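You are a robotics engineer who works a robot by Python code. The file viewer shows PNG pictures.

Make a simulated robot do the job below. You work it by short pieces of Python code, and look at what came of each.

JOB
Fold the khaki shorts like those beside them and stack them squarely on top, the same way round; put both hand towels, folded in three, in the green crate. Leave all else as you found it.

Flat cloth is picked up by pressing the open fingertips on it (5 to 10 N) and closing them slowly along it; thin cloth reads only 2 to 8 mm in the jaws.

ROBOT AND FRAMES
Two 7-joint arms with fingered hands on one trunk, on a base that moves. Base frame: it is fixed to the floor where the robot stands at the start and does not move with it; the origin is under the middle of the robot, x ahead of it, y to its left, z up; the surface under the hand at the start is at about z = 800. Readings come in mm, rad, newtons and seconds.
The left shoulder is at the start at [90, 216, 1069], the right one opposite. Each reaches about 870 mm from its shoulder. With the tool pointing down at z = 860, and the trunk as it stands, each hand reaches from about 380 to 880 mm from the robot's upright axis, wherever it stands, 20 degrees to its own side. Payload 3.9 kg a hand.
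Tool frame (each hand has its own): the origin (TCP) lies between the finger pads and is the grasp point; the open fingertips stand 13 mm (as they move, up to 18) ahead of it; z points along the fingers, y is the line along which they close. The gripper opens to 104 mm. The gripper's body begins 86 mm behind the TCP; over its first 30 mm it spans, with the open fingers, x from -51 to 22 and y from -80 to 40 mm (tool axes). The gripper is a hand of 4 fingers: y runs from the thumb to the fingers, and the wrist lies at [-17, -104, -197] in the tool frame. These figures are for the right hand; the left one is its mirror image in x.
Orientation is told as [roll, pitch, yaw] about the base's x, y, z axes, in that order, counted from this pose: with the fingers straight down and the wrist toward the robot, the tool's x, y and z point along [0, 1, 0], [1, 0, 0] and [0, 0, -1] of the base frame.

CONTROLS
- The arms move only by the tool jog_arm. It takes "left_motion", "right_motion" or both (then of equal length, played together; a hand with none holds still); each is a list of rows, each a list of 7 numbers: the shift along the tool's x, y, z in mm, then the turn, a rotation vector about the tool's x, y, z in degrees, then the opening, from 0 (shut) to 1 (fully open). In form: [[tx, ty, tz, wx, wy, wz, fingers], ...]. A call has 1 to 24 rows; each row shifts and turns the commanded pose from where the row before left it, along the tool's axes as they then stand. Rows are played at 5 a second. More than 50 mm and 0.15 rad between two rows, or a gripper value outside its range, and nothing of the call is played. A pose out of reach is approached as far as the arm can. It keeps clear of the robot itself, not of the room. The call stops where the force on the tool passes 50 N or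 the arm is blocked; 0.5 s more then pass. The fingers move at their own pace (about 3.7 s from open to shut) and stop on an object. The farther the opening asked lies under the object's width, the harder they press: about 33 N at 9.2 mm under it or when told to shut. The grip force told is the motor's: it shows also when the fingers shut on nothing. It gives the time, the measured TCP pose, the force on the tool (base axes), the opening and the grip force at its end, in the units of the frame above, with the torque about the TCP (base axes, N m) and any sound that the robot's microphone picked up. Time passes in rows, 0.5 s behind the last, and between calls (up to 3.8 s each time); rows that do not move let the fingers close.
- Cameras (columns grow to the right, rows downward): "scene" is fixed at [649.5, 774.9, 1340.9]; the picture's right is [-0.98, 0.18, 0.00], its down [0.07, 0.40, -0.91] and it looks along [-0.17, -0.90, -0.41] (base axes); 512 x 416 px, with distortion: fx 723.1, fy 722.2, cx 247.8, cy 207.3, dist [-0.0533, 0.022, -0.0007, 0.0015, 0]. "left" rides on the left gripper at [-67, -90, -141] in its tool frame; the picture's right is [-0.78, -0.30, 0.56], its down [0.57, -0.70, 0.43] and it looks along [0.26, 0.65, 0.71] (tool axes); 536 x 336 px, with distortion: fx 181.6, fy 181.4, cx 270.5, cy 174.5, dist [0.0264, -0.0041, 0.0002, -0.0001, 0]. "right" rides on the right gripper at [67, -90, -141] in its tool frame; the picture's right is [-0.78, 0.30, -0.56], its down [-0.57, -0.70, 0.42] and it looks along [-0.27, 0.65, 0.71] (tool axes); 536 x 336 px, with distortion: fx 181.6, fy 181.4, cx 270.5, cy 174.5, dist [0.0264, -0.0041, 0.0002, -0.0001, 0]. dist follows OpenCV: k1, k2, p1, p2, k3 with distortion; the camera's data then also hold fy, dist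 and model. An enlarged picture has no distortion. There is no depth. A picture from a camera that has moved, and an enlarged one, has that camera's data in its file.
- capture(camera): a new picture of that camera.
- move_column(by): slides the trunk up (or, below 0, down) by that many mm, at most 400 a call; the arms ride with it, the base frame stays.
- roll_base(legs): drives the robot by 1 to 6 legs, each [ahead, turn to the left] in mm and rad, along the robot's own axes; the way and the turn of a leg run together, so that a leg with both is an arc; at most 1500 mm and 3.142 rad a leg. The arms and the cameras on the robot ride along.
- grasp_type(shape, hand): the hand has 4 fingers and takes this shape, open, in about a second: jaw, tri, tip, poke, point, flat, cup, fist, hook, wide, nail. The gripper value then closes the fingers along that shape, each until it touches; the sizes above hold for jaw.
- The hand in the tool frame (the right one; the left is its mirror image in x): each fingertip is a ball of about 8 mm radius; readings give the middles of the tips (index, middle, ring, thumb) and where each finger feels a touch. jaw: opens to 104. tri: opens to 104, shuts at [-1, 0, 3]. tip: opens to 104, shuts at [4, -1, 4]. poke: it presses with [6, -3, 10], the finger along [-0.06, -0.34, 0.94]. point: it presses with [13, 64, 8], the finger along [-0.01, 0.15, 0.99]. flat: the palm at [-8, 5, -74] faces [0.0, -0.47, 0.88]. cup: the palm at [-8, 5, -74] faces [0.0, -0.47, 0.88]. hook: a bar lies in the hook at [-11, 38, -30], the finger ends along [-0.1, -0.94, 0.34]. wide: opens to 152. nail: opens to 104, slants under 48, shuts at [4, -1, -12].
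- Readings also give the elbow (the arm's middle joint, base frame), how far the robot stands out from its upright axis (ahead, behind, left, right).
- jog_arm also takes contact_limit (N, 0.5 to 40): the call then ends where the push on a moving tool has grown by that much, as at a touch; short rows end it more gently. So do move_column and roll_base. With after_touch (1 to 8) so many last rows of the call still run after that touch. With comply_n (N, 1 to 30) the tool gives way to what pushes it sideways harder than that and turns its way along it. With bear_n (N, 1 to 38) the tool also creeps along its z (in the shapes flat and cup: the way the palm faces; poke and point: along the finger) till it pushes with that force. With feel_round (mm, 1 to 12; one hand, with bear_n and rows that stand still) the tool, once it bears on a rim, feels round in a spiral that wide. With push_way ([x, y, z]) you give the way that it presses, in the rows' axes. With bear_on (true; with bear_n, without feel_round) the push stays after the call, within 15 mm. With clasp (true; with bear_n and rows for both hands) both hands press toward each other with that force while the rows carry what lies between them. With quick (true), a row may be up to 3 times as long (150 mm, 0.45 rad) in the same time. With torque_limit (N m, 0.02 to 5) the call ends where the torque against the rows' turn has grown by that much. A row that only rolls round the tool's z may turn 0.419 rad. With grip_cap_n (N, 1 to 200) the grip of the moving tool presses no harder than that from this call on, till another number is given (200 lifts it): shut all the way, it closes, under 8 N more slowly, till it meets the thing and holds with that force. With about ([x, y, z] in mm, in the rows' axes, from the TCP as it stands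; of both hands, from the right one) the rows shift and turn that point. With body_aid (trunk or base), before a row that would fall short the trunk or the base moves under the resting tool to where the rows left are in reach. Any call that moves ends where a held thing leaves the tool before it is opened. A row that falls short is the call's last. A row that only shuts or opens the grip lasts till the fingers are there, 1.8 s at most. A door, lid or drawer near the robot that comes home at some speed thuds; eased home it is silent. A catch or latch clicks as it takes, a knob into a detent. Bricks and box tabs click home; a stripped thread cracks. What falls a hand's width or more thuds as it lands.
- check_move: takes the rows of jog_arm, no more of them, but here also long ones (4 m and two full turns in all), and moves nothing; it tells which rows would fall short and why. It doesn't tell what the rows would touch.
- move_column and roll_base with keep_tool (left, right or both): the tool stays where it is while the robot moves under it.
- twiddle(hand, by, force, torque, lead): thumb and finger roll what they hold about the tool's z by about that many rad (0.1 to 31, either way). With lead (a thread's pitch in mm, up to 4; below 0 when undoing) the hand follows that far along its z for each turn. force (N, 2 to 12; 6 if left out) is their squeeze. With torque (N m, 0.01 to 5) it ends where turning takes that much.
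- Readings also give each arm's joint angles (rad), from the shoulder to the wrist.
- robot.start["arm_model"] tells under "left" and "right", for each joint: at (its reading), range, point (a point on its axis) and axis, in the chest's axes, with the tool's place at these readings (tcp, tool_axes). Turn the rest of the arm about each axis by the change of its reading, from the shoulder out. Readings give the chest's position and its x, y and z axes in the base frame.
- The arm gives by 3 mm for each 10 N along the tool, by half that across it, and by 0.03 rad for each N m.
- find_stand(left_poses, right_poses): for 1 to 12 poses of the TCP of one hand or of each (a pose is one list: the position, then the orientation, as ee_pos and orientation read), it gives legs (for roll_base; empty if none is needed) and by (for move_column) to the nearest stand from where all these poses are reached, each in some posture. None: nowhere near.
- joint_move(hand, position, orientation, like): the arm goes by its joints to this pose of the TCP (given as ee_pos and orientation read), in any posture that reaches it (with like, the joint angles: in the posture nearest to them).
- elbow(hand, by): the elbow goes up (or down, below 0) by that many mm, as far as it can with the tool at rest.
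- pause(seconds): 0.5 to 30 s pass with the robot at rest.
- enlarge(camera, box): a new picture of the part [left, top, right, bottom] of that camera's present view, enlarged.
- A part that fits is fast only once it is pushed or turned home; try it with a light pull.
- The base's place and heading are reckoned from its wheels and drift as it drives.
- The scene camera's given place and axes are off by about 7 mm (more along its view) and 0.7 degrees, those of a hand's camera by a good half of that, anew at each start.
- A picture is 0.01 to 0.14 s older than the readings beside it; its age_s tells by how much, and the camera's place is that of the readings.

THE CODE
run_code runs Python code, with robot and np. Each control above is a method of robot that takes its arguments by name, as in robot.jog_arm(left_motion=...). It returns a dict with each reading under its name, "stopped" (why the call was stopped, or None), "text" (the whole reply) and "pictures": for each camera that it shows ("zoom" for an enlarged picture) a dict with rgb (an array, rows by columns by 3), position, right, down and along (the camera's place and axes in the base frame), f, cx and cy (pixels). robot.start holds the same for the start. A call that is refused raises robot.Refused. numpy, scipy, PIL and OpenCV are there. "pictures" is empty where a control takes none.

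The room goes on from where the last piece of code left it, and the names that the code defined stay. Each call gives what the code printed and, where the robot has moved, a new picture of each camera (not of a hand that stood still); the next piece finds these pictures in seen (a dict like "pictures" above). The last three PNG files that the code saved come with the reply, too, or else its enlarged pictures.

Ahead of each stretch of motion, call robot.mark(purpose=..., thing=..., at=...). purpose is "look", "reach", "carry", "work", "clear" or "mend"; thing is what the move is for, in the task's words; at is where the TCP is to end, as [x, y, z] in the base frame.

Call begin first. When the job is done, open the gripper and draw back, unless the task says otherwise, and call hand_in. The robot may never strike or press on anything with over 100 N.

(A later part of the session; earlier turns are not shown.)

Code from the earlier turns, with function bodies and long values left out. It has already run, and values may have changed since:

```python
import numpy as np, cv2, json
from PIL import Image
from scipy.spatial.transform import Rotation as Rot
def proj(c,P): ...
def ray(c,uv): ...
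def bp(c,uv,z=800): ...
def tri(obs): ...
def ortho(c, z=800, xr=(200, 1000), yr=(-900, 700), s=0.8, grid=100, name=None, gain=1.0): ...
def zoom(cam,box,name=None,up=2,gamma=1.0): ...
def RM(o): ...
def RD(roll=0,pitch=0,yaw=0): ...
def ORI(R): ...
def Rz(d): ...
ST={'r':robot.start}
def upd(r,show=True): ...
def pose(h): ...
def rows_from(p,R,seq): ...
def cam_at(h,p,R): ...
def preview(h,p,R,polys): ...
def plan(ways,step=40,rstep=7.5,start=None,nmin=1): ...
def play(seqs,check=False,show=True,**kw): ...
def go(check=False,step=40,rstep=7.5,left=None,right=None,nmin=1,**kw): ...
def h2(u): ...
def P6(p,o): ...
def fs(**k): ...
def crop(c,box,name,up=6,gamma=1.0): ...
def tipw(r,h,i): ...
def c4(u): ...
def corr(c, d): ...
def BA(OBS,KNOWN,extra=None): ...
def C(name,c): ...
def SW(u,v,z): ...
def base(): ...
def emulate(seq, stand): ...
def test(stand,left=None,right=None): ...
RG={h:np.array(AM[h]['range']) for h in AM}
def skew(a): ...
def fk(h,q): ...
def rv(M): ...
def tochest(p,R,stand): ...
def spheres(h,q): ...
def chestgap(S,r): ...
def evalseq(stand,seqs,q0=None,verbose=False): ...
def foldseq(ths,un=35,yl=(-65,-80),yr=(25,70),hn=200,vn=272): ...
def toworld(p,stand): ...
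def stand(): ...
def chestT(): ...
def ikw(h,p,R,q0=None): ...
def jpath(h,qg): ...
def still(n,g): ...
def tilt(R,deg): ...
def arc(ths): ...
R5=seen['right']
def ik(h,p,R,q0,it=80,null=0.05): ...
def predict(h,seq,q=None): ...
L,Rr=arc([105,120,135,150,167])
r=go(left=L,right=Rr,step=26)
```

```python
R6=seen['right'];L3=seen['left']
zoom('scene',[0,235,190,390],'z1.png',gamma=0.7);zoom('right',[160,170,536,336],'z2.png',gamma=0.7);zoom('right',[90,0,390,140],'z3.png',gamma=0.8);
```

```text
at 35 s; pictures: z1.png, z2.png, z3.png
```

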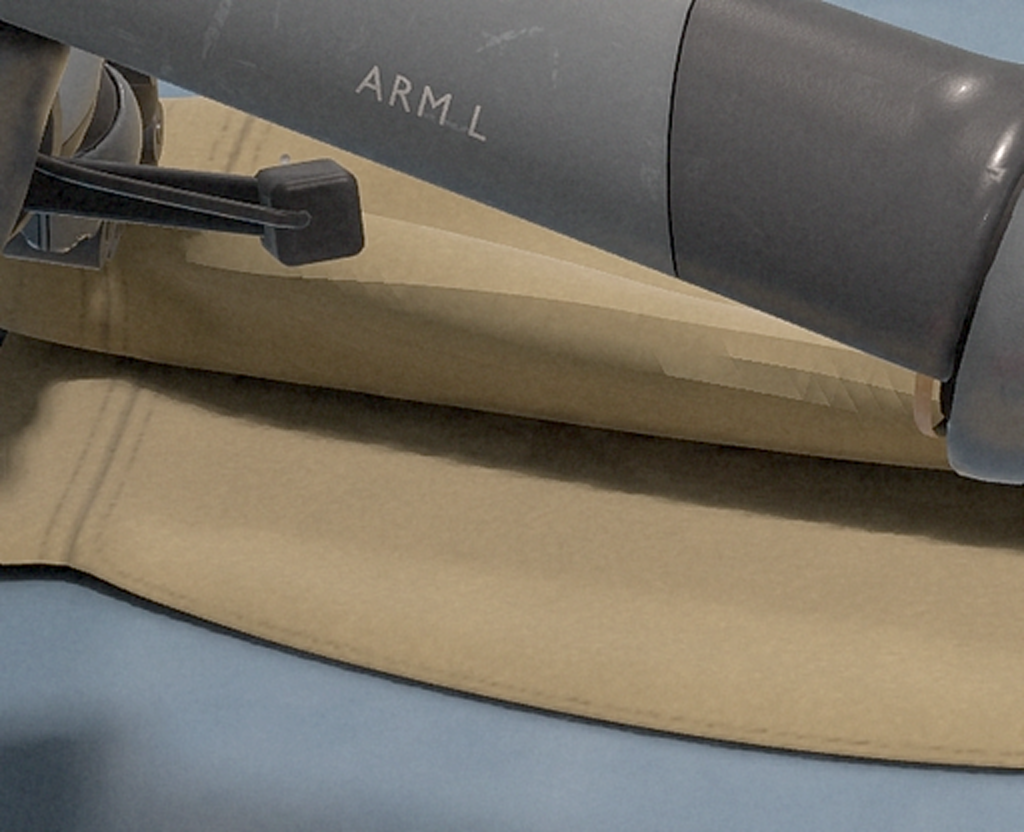

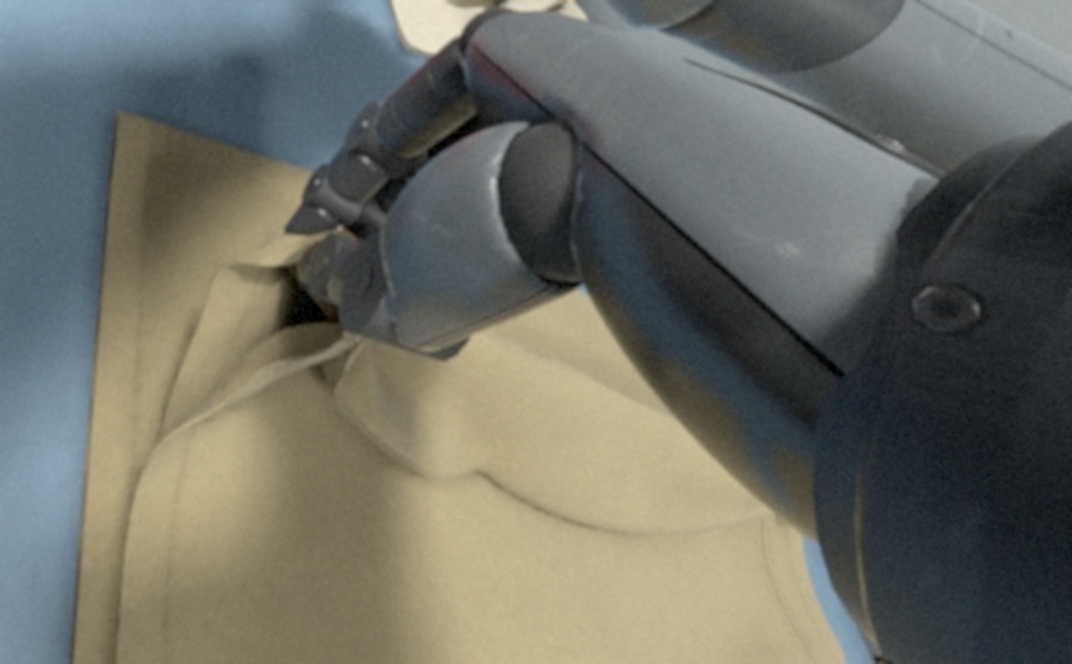

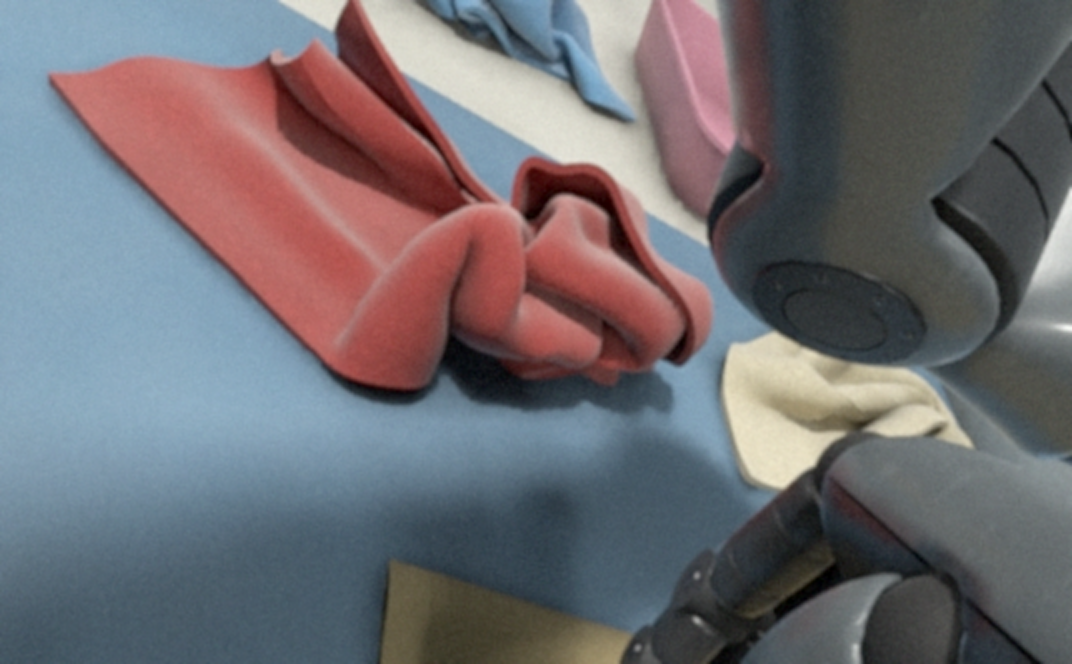

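```python
Lw=[(SW(440,154,830),tilt(RD(0,0,-92),-25),0)]
Rw=[(SW(40,266,842),RD(0,0,62),0)]
robot.mark(purpose='work',thing='fold the khaki shorts leg on leg',at=np.round(Lw[-1][0]).tolist())
go(left=Lw,right=Rw,check=True)
r=go(left=Lw,right=Rw,step=12)
zoom('scene',[0,235,190,390],'z1.png',gamma=0.7);zoom('right',[160,170,536,336],'z2.png',gamma=0.7);zoom('left',[200,130,400,330],'z3.png',gamma=0.7);
```

```text
2 rows; every row is in reach
left fingertips at the last pose, as now bent (base frame): [[793.0, -94.0, 832.0], [812.0, -93.0, 832.0], [831.0, -87.0, 832.0], [802.0, -80.0, 832.0]]
right fingertips at the last pose, as now bent (base frame): [[414.0, 83.0, 839.0], [431.0, 77.0, 838.0], [444.0, 61.0, 841.0], [417.0, 71.0, 842.0]]
t 35.9 stopped: None
  left [801.9, -81.8, 829.8] [0.0, -25.0, -92.0] F [-0.3, -0.8, 0.3] w 5.9 gf 33.0
  right [416.9, 72.7, 841.3] [0.3, 0.3, 61.9] F [0.9, -0.7, 0.3] w 1.2 gf 33.1
at 36 s; pictures: scene, right, left, z1.png, z2.png, z3.png
```

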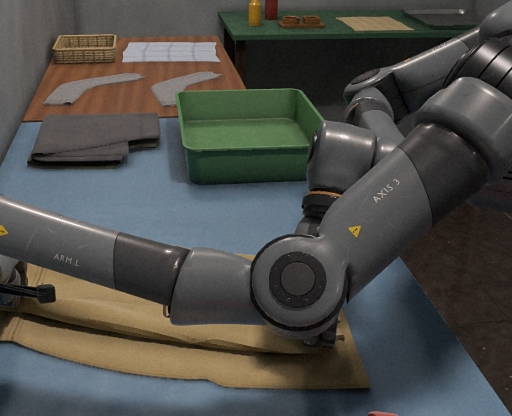

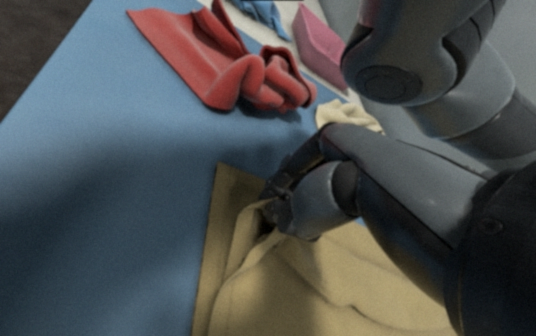

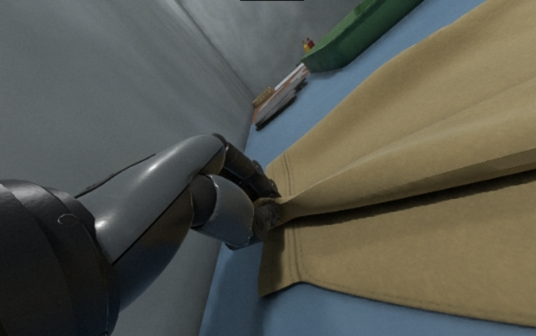

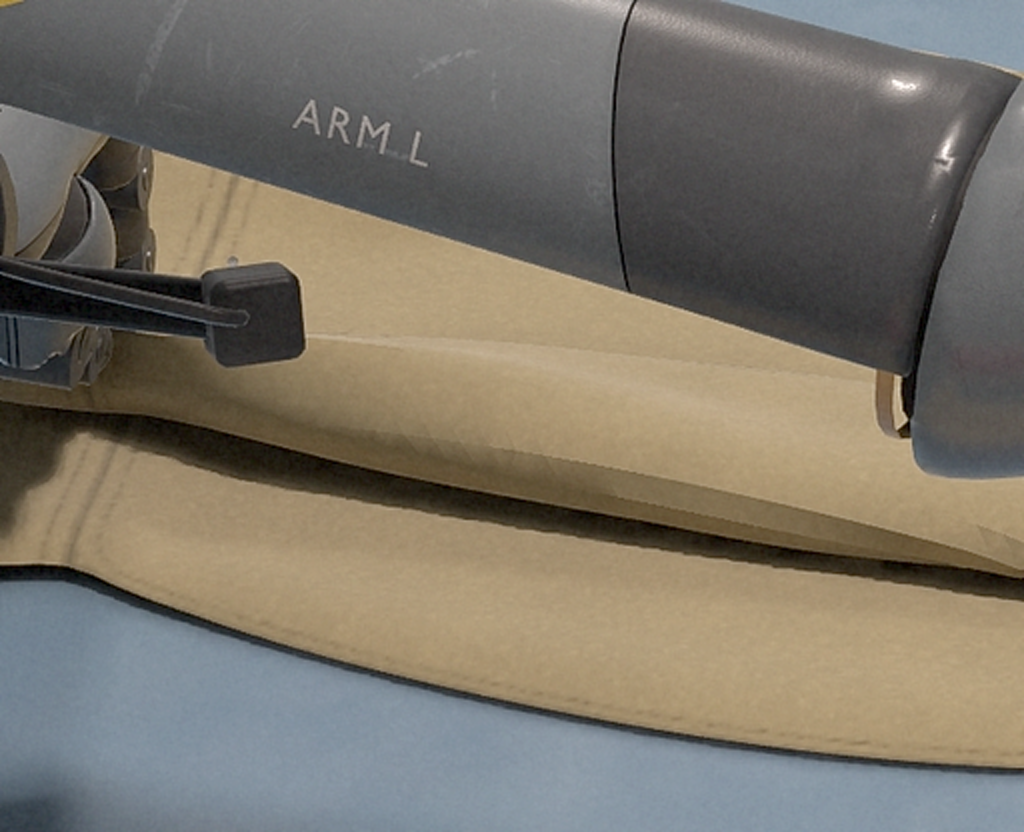

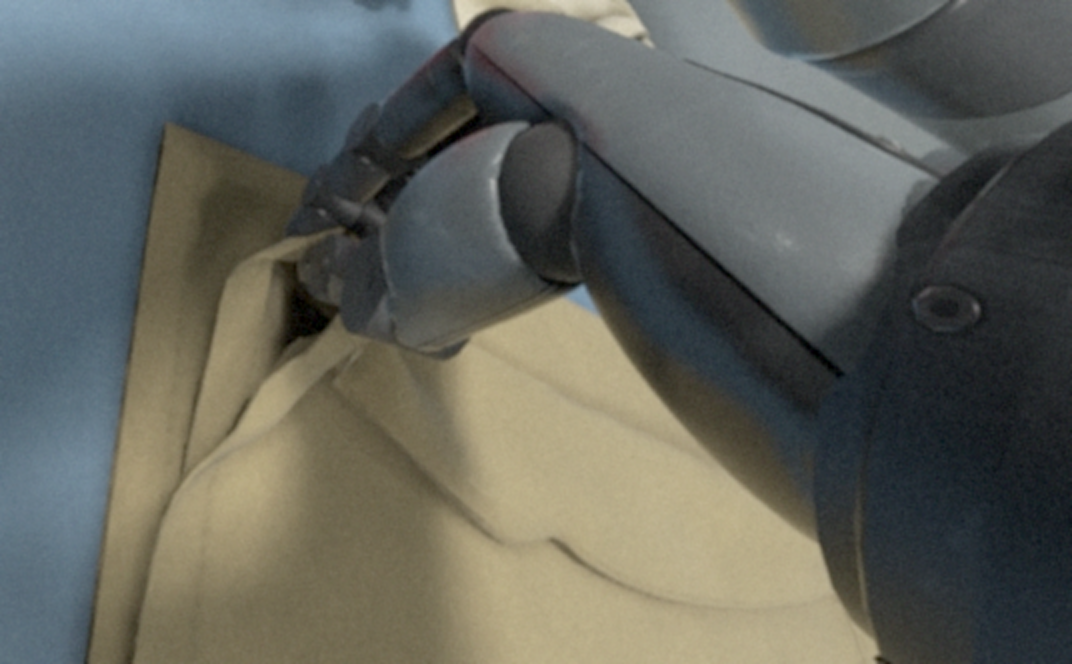

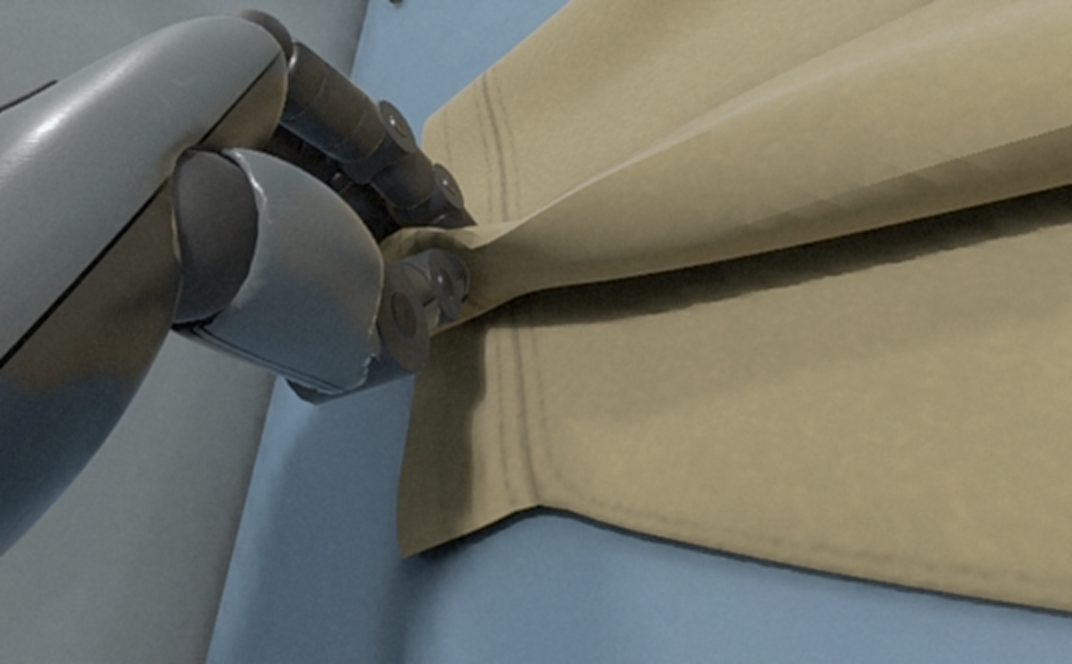

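```python
zz=C('left',zoom('left',[200,130,400,330]))
for n,u,z_ in[('roll front',(515,297),815),('bottom band edge',(540,507),810),('bottom corner',(402,556),815),('fold band',(485,70),822),('fold waist',(424,125),825)]:
    print(n,bp(zz,[h2(u)],z_))
ortho(C('right',seen['right']),z=815,xr=(300,900),yr=(-300,200),s=1.5,grid=50,name='o1.png',gain=1.2)
ortho(C('left',seen['left']),z=815,xr=(500,900),yr=(-300,100),s=2,grid=50,name='o2.png',gain=1.3)
```

```text
roll front [[788.6 -79.8 815. ]]
bottom band edge [[797.7 -22.9 810. ]]
bottom corner [[832.1 -25.2 815. ]]
fold band [[ 769.4 -236.4  822. ]]
fold waist [[ 808.2 -219.   825. ]]
at 36 s; pictures: o1.png, o2.png
```

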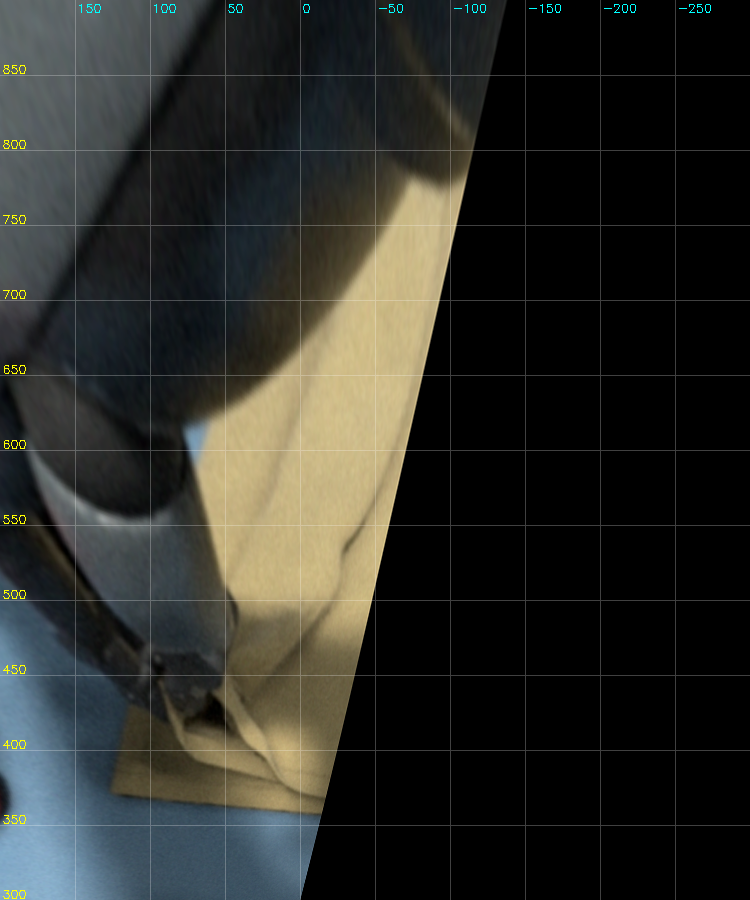

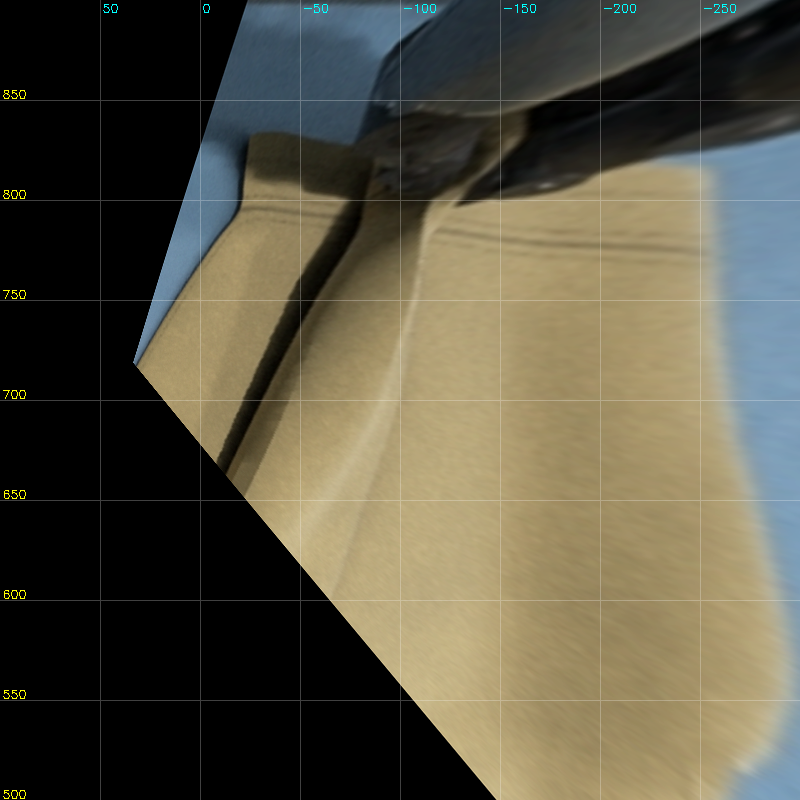

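```python
pl,Rl=pose('left');pr,Rr_=pose('right')
fing=pl+Rl@np.array([0,12,4])
Ls=[];Rs=[]
for i in range(1,9):
    g=.4*i/8;R=tilt(RD(0,0,-92),-25+15*i/8);Ls.append((fing+np.array([0,0,3*i/8])-R@np.array([0,12+17*i/8,4]),R,g))
    Rs.append((pr+np.array([0,0,max(0,i-4)*4]),Rr_,g))
p0=Ls[-1][0];R=Ls[-1][1];p1=Rs[-1][0]
for i,(dy,dz) in enumerate([(10,0),(22,0),(36,1),(50,4),(62,12),(72,28),(78,50),(80,75)]):
    Ls.append((p0+np.array([.1*dy,dy,dz]),R,.4))
    f=(i+1)/8;Rs.append((p1+np.array([-5*f,-120*f**2,110*f**.8]),RD(0,0,62-22*f*f),.4))
play({'left':Ls,'right':Rs},check=True)
robot.mark(purpose='clear',thing='khaki shorts, folded leg on leg',at=np.round(Ls[-1][0]).tolist())
r=play({'left':Ls,'right':Rs})
```

```text
16 rows; every row is in reach
left fingertips at the last pose, as now bent (base frame): [[801.0, 3.0, 907.0], [820.0, 4.0, 908.0], [840.0, 9.0, 910.0], [810.0, 16.0, 911.0]]
right fingertips at the last pose, as now bent (base frame): [[413.0, -37.0, 965.0], [427.0, -49.0, 964.0], [433.0, -69.0, 967.0], [412.0, -50.0, 968.0]]
t 39.7 stopped: None
  left [809.2, 15.1, 908.9] [0.2, -9.8, -92.0] F [0.2, -0.8, -0.1] w 38.6 gf 0.0
  right [411.9, -47.9, 967.5] [0.1, -0.6, 40.1] F [0.1, 0.1, 0.0] w 41.7 gf 0.1
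at 40 s; pictures: scene, right, left
```

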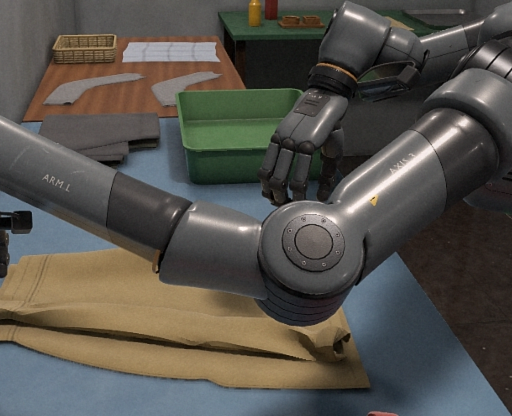

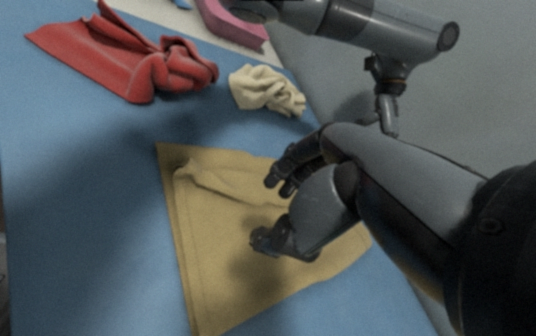

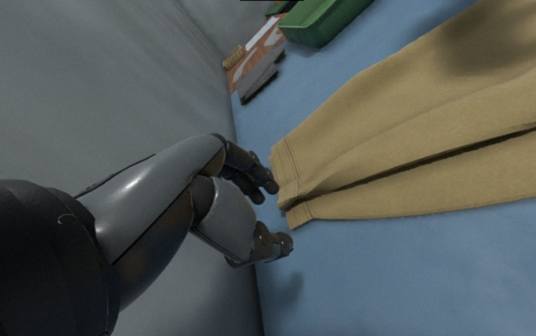

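```python
zA=zoom('left',[255,130,375,250],'z1.png',gamma=0.7);zB=zoom('scene',[0,255,150,377],'z2.png',gamma=0.7);zC=zoom('right',[140,120,320,240],'z3.png',gamma=0.7);
```

```text
at 40 s; pictures: z1.png, z2.png, z3.png
```

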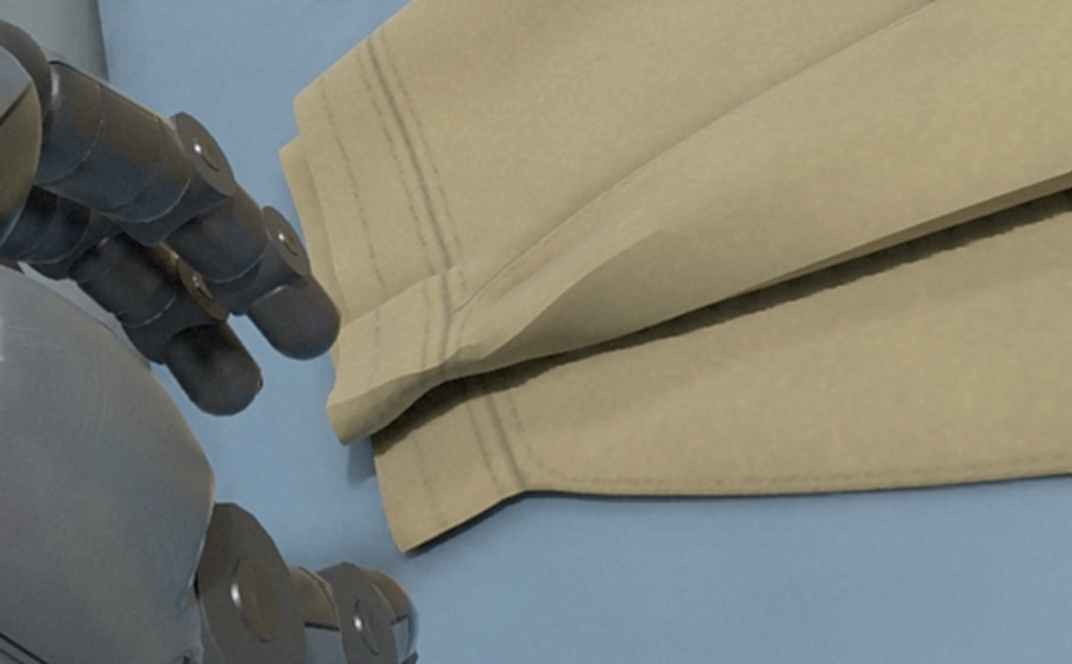

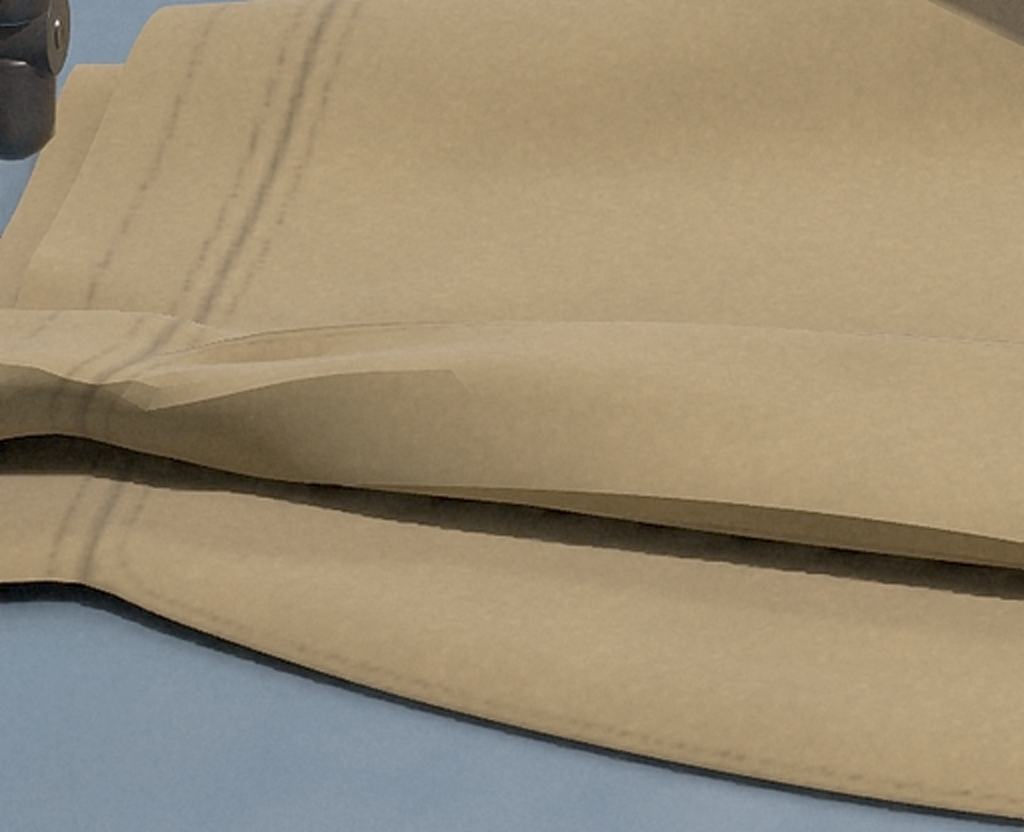

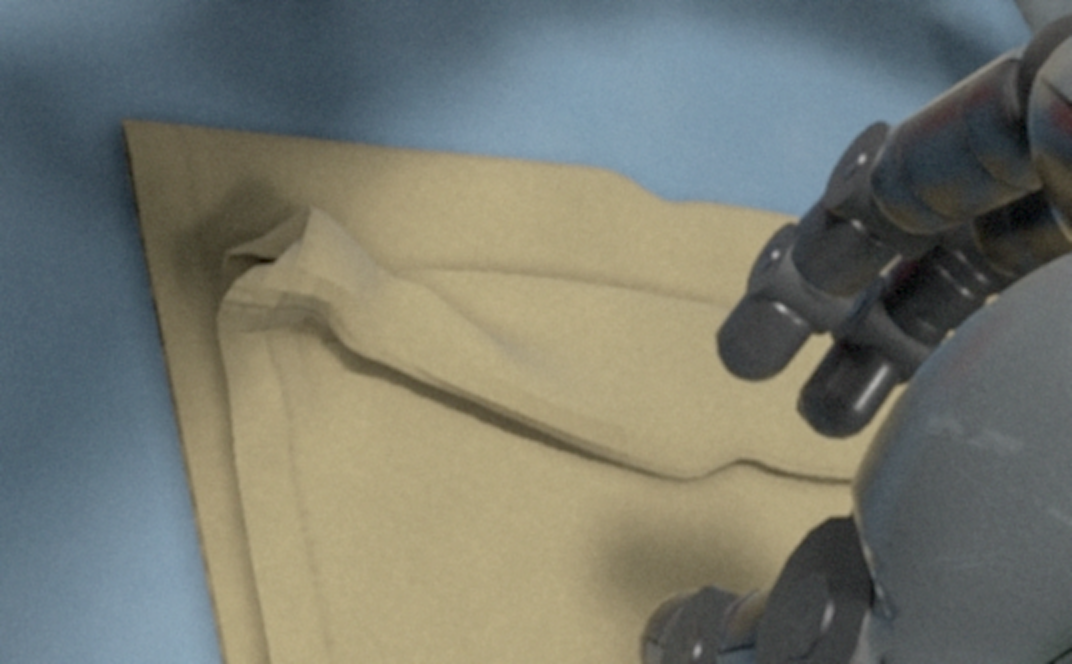

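```python
L4=seen['left'];R7=seen['right'];sc3=seen['scene']
zD=zoom('left',[255,20,536,240],'z1.png',gamma=0.7)
a=ortho(C('left',zD),z=816,xr=(330,880),yr=(-300,200),s=1.2,grid=50,gain=1.3)
b=ortho(C('right',R7),z=816,xr=(330,880),yr=(-300,200),s=1.2,grid=50,gain=1.2)
Image.fromarray(np.hstack([a,b])).save('o1.png')
zE=zoom('scene',[180,255,380,416],'z2.png',gamma=0.7)
print('band/flap edge',tri([(C('left',zA),h2((452,315))),(C('scene',zB),h2((160,355)))]))
print('band bottom edge',tri([(C('left',zA),h2((525,490))),(C('scene',zB),h2((85,580)))]))
print('fold waist corner',tri([(C('left',zA),h2((296,98))),(C('scene',zB),h2((150,12)))]))
print('inner waist corner',tri([(C('left',zA),h2((280,152))),(C('scene',zB),h2((75,66)))]))
```

```text
band/flap edge (array([785.5, -57.4, 844.7]), array([1.6, 1.6]))
band bottom edge (array([796. , -15.8, 823.3]), array([0.3, 0.3]))
fold waist corner (array([ 793.7, -157.1,  866.5]), array([0.5, 0.5]))
inner waist corner (array([ 807.4, -143.2,  862.8]), array([0.4, 0.4]))
at 40 s; pictures: z1.png, o1.png, z2.png
```

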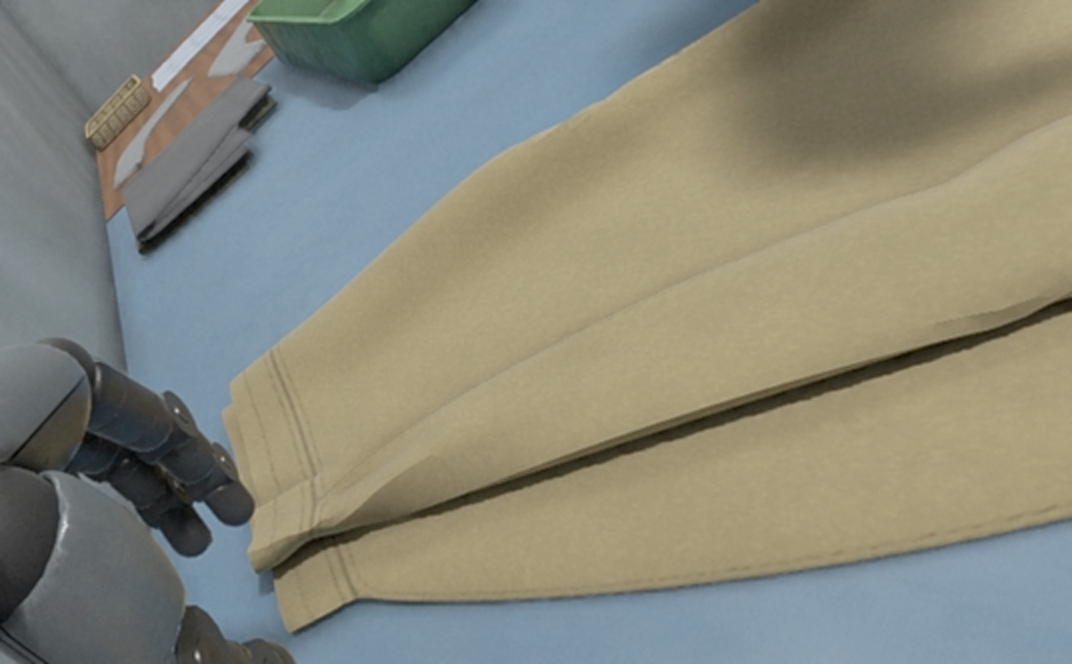

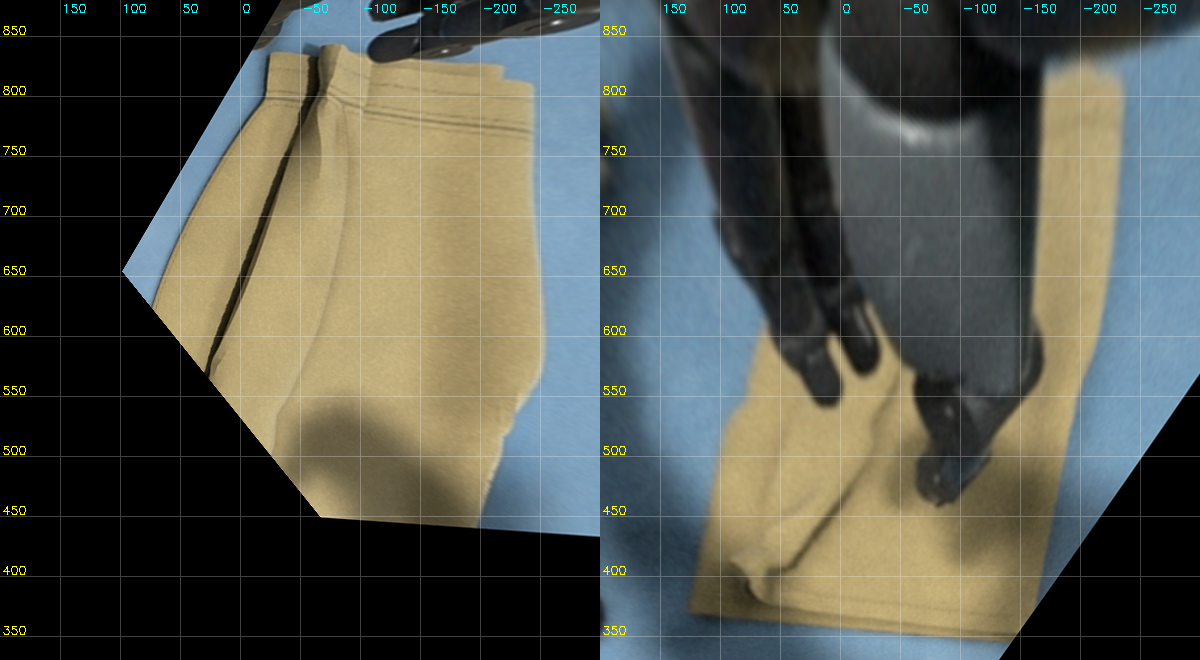

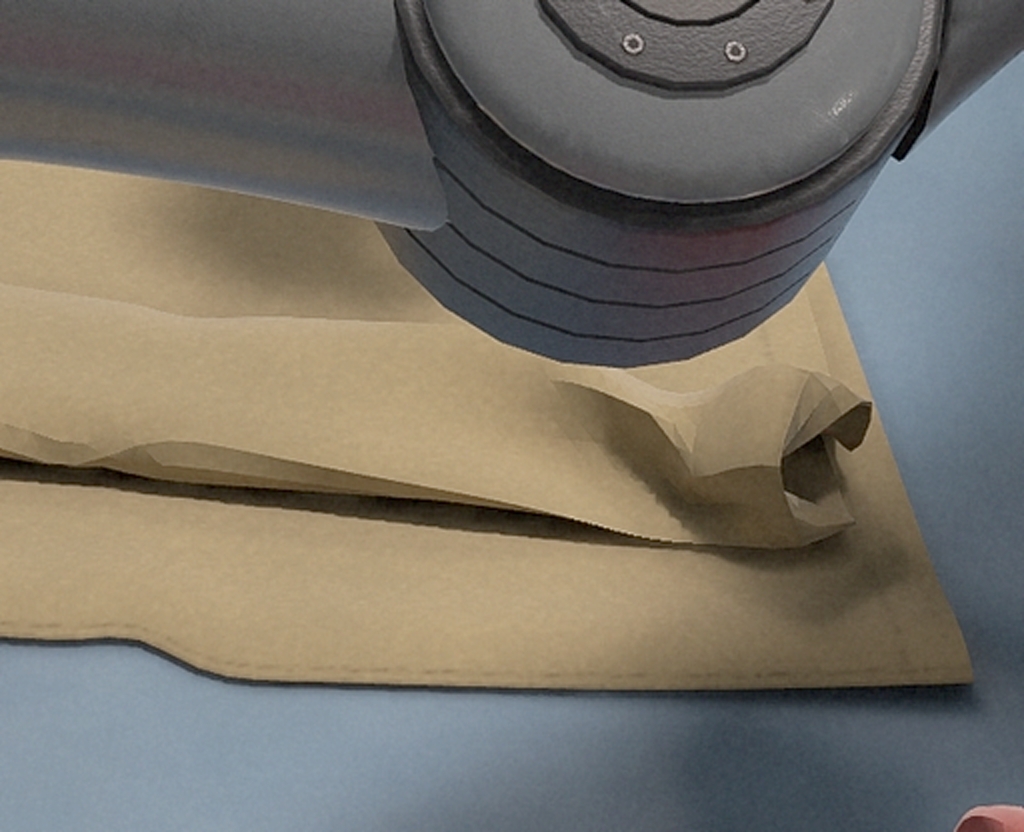

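```python
def at_tip(P,R,off): return np.asarray(P,float)-R@np.asarray(off,float)
Rk=tilt(RD(0,0,-108),20);off=(0,39,4);g=.6
A=np.array([648,-102,817.]);dirv=np.array([.31,.95,0])
w1=[(at_tip(A+[10,25,60],Rk,off),Rk,g),(at_tip(A+[0,0,12],Rk,off),Rk,g)]
w2=[(at_tip(A,Rk,off),Rk,g),(at_tip(A+dirv*20,Rk,off),Rk,g),(at_tip(A+dirv*95,Rk,off),Rk,g)]
go(left=w1+w2+[(at_tip(A+dirv*175,Rk,off),Rk,g)],check=True)
robot.mark(purpose='mend',thing='brush open the curled side edge of the khaki shorts',at=np.round(w2[-1][0]).tolist())
s1=plan({'left':w1},step=30)
s2=plan({'left':w2},step=12,start={'left':w1[-1]})
r=play({'left':s1['left']+s2['left']})
zA=zoom('left',[200,60,536,336],'z1.png',gamma=0.7);zB=zoom('scene',[0,235,220,414],'z2.png',gamma=0.7)
```

```text
11 rows; every row is in reach
left fingertips at the last pose, as now bent (base frame): [[697.0, 77.0, 821.0], [716.0, 70.0, 821.0], [735.0, 62.0, 824.0], [722.0, 125.0, 841.0]]
t 43.5 stopped: None
  left [689.0, 22.9, 834.7] [-0.1, 19.8, -108.1] F [-0.2, -0.5, 0.5] w 62.0 gf 0.0
  right [411.7, -47.2, 967.5] [0.0, -0.4, 40.3] F [-0.1, 0.2, 0.2] w 41.7 gf 0.1
at 44 s; pictures: scene, left, z1.png, z2.png
```

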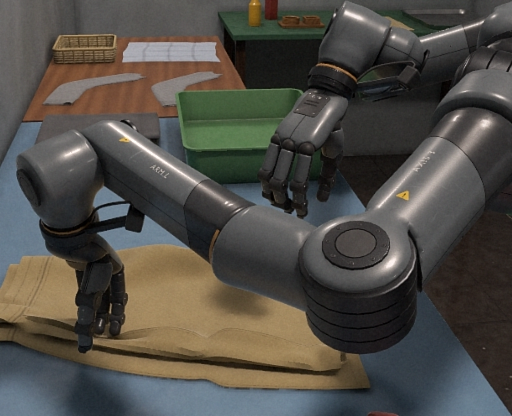

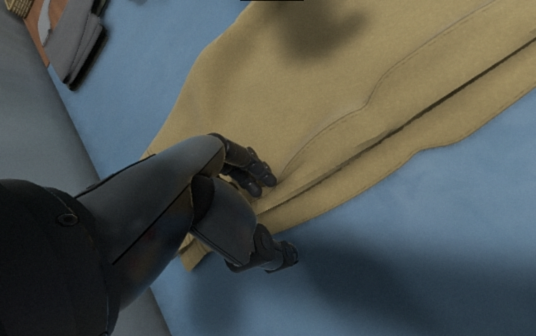

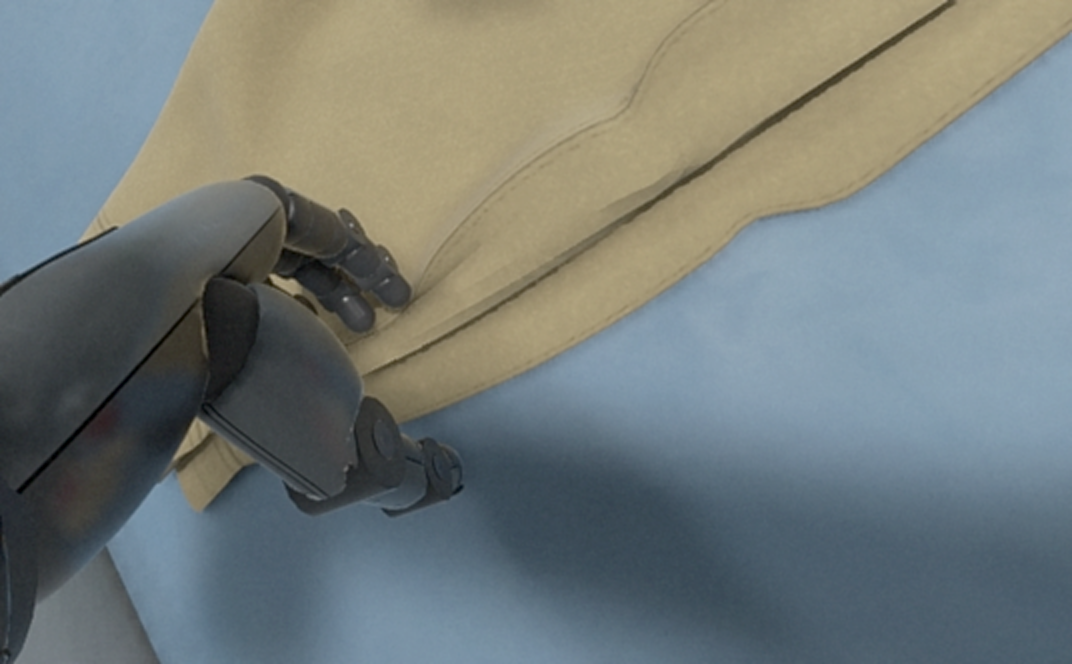

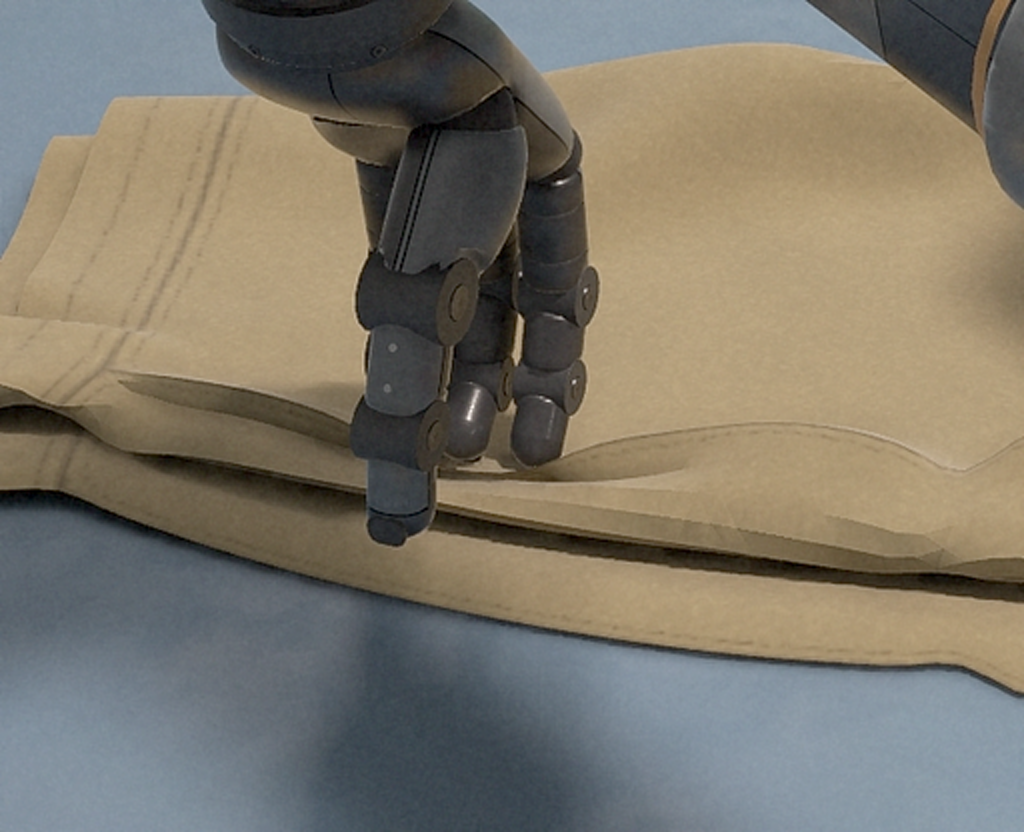

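```python
r=go(left=[(at_tip(A+dirv*150+[0,0,-1],Rk,off),Rk,g)],step=11)
zA=zoom('left',[200,60,536,336],'z1.png',gamma=0.7);zB=zoom('scene',[0,235,220,414],'z2.png',gamma=0.7)
```

```text
t 45.0 stopped: None
  left [705.3, 73.2, 832.7] [-0.2, 19.8, -108.1] F [0.2, -0.1, 0.1] w 62.0 gf 0.0
  right [411.9, -47.3, 967.5] [0.0, -0.4, 40.3] F [0.0, 0.0, 0.4] w 41.7 gf 0.1
at 45 s; pictures: scene, left, z1.png, z2.png
```

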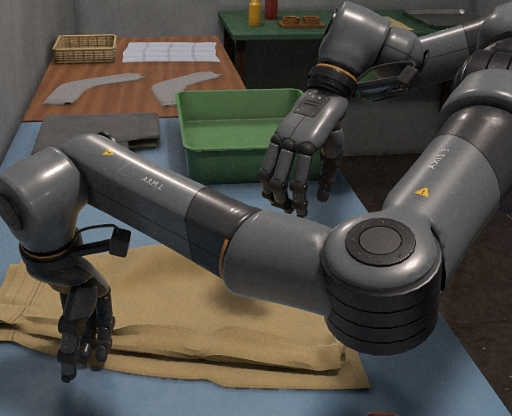

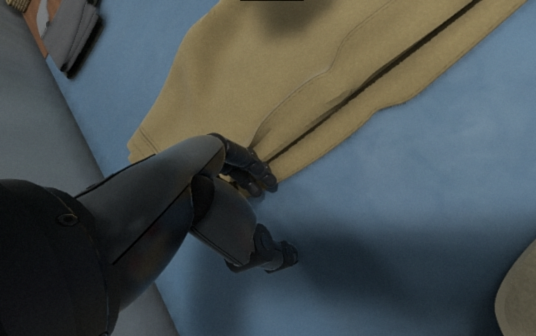

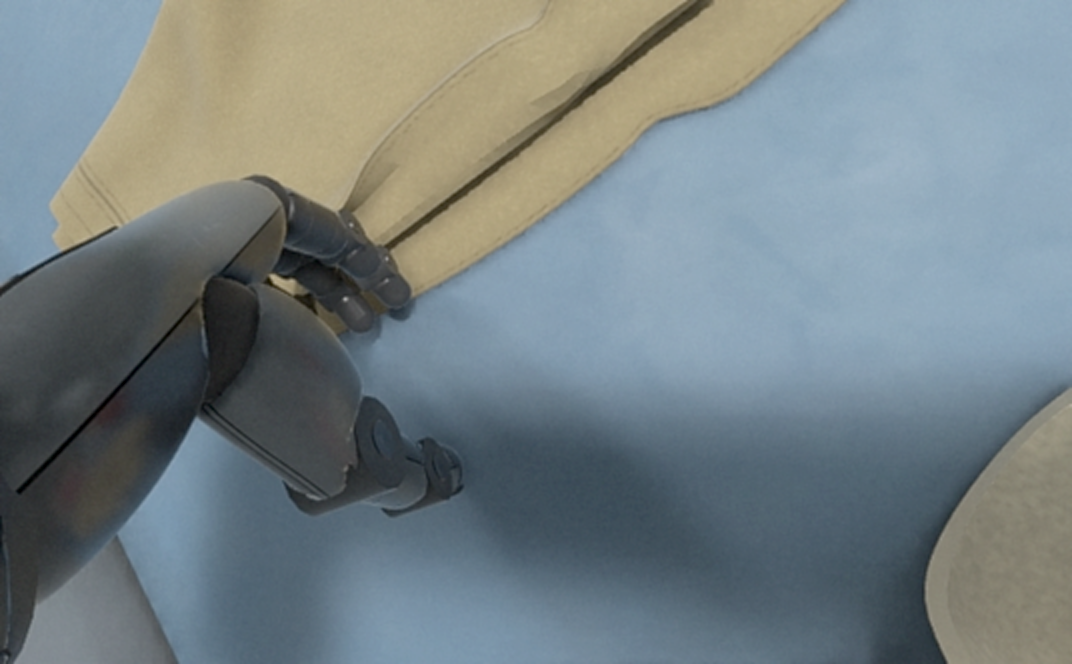

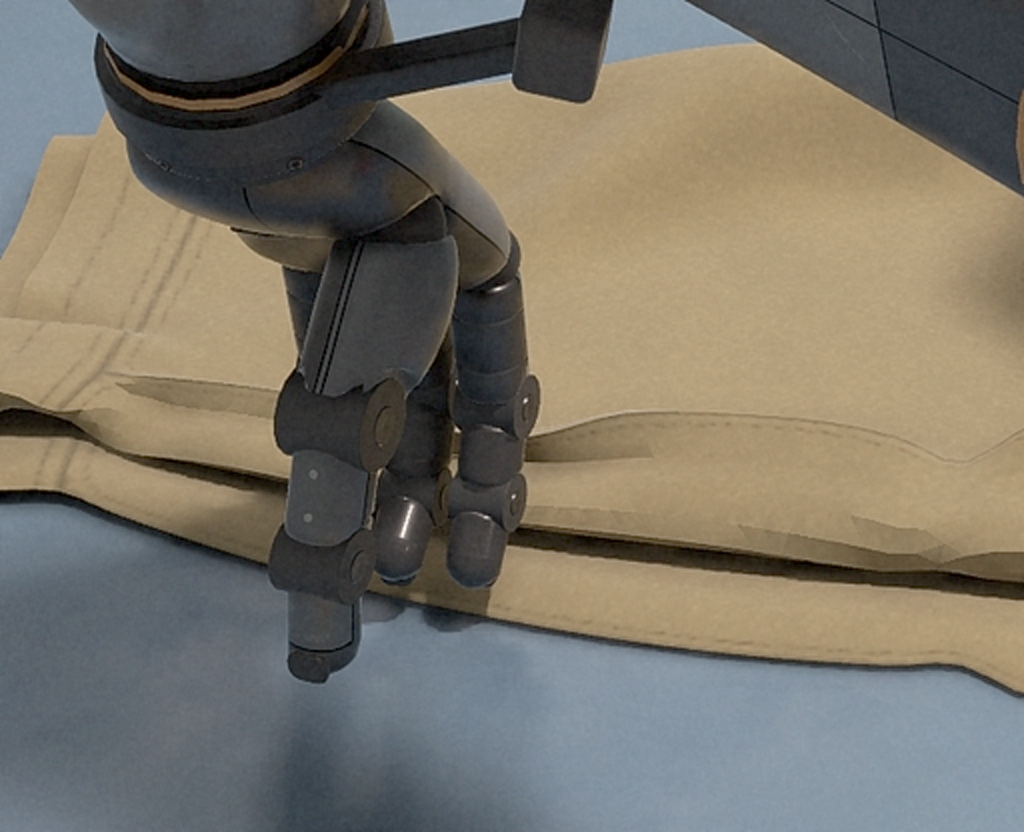

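```python
L5=seen['left']
zD=zoom('left',[215,0,480,200],'z1.png',gamma=0.7)
rc=robot.capture(camera='right')['pictures']['right']
a=ortho(C('left',zD),z=816,xr=(330,880),yr=(-300,200),s=1.2,grid=50,gain=1.3)
b=ortho(C('right',rc),z=816,xr=(330,880),yr=(-300,200),s=1.2,grid=50,gain=1.2)
Image.fromarray(np.hstack([a,b])).save('o1.png')
zF=zoom('right',[160,130,280,215],'z2.png',gamma=0.7)
print(ST['r']['left_joint angles'])
```

```text
[0.012, 1.262, 0.003, 1.789, 1.525, -1.492, -1.002]
at 45 s; pictures: z1.png, o1.png, z2.png
```

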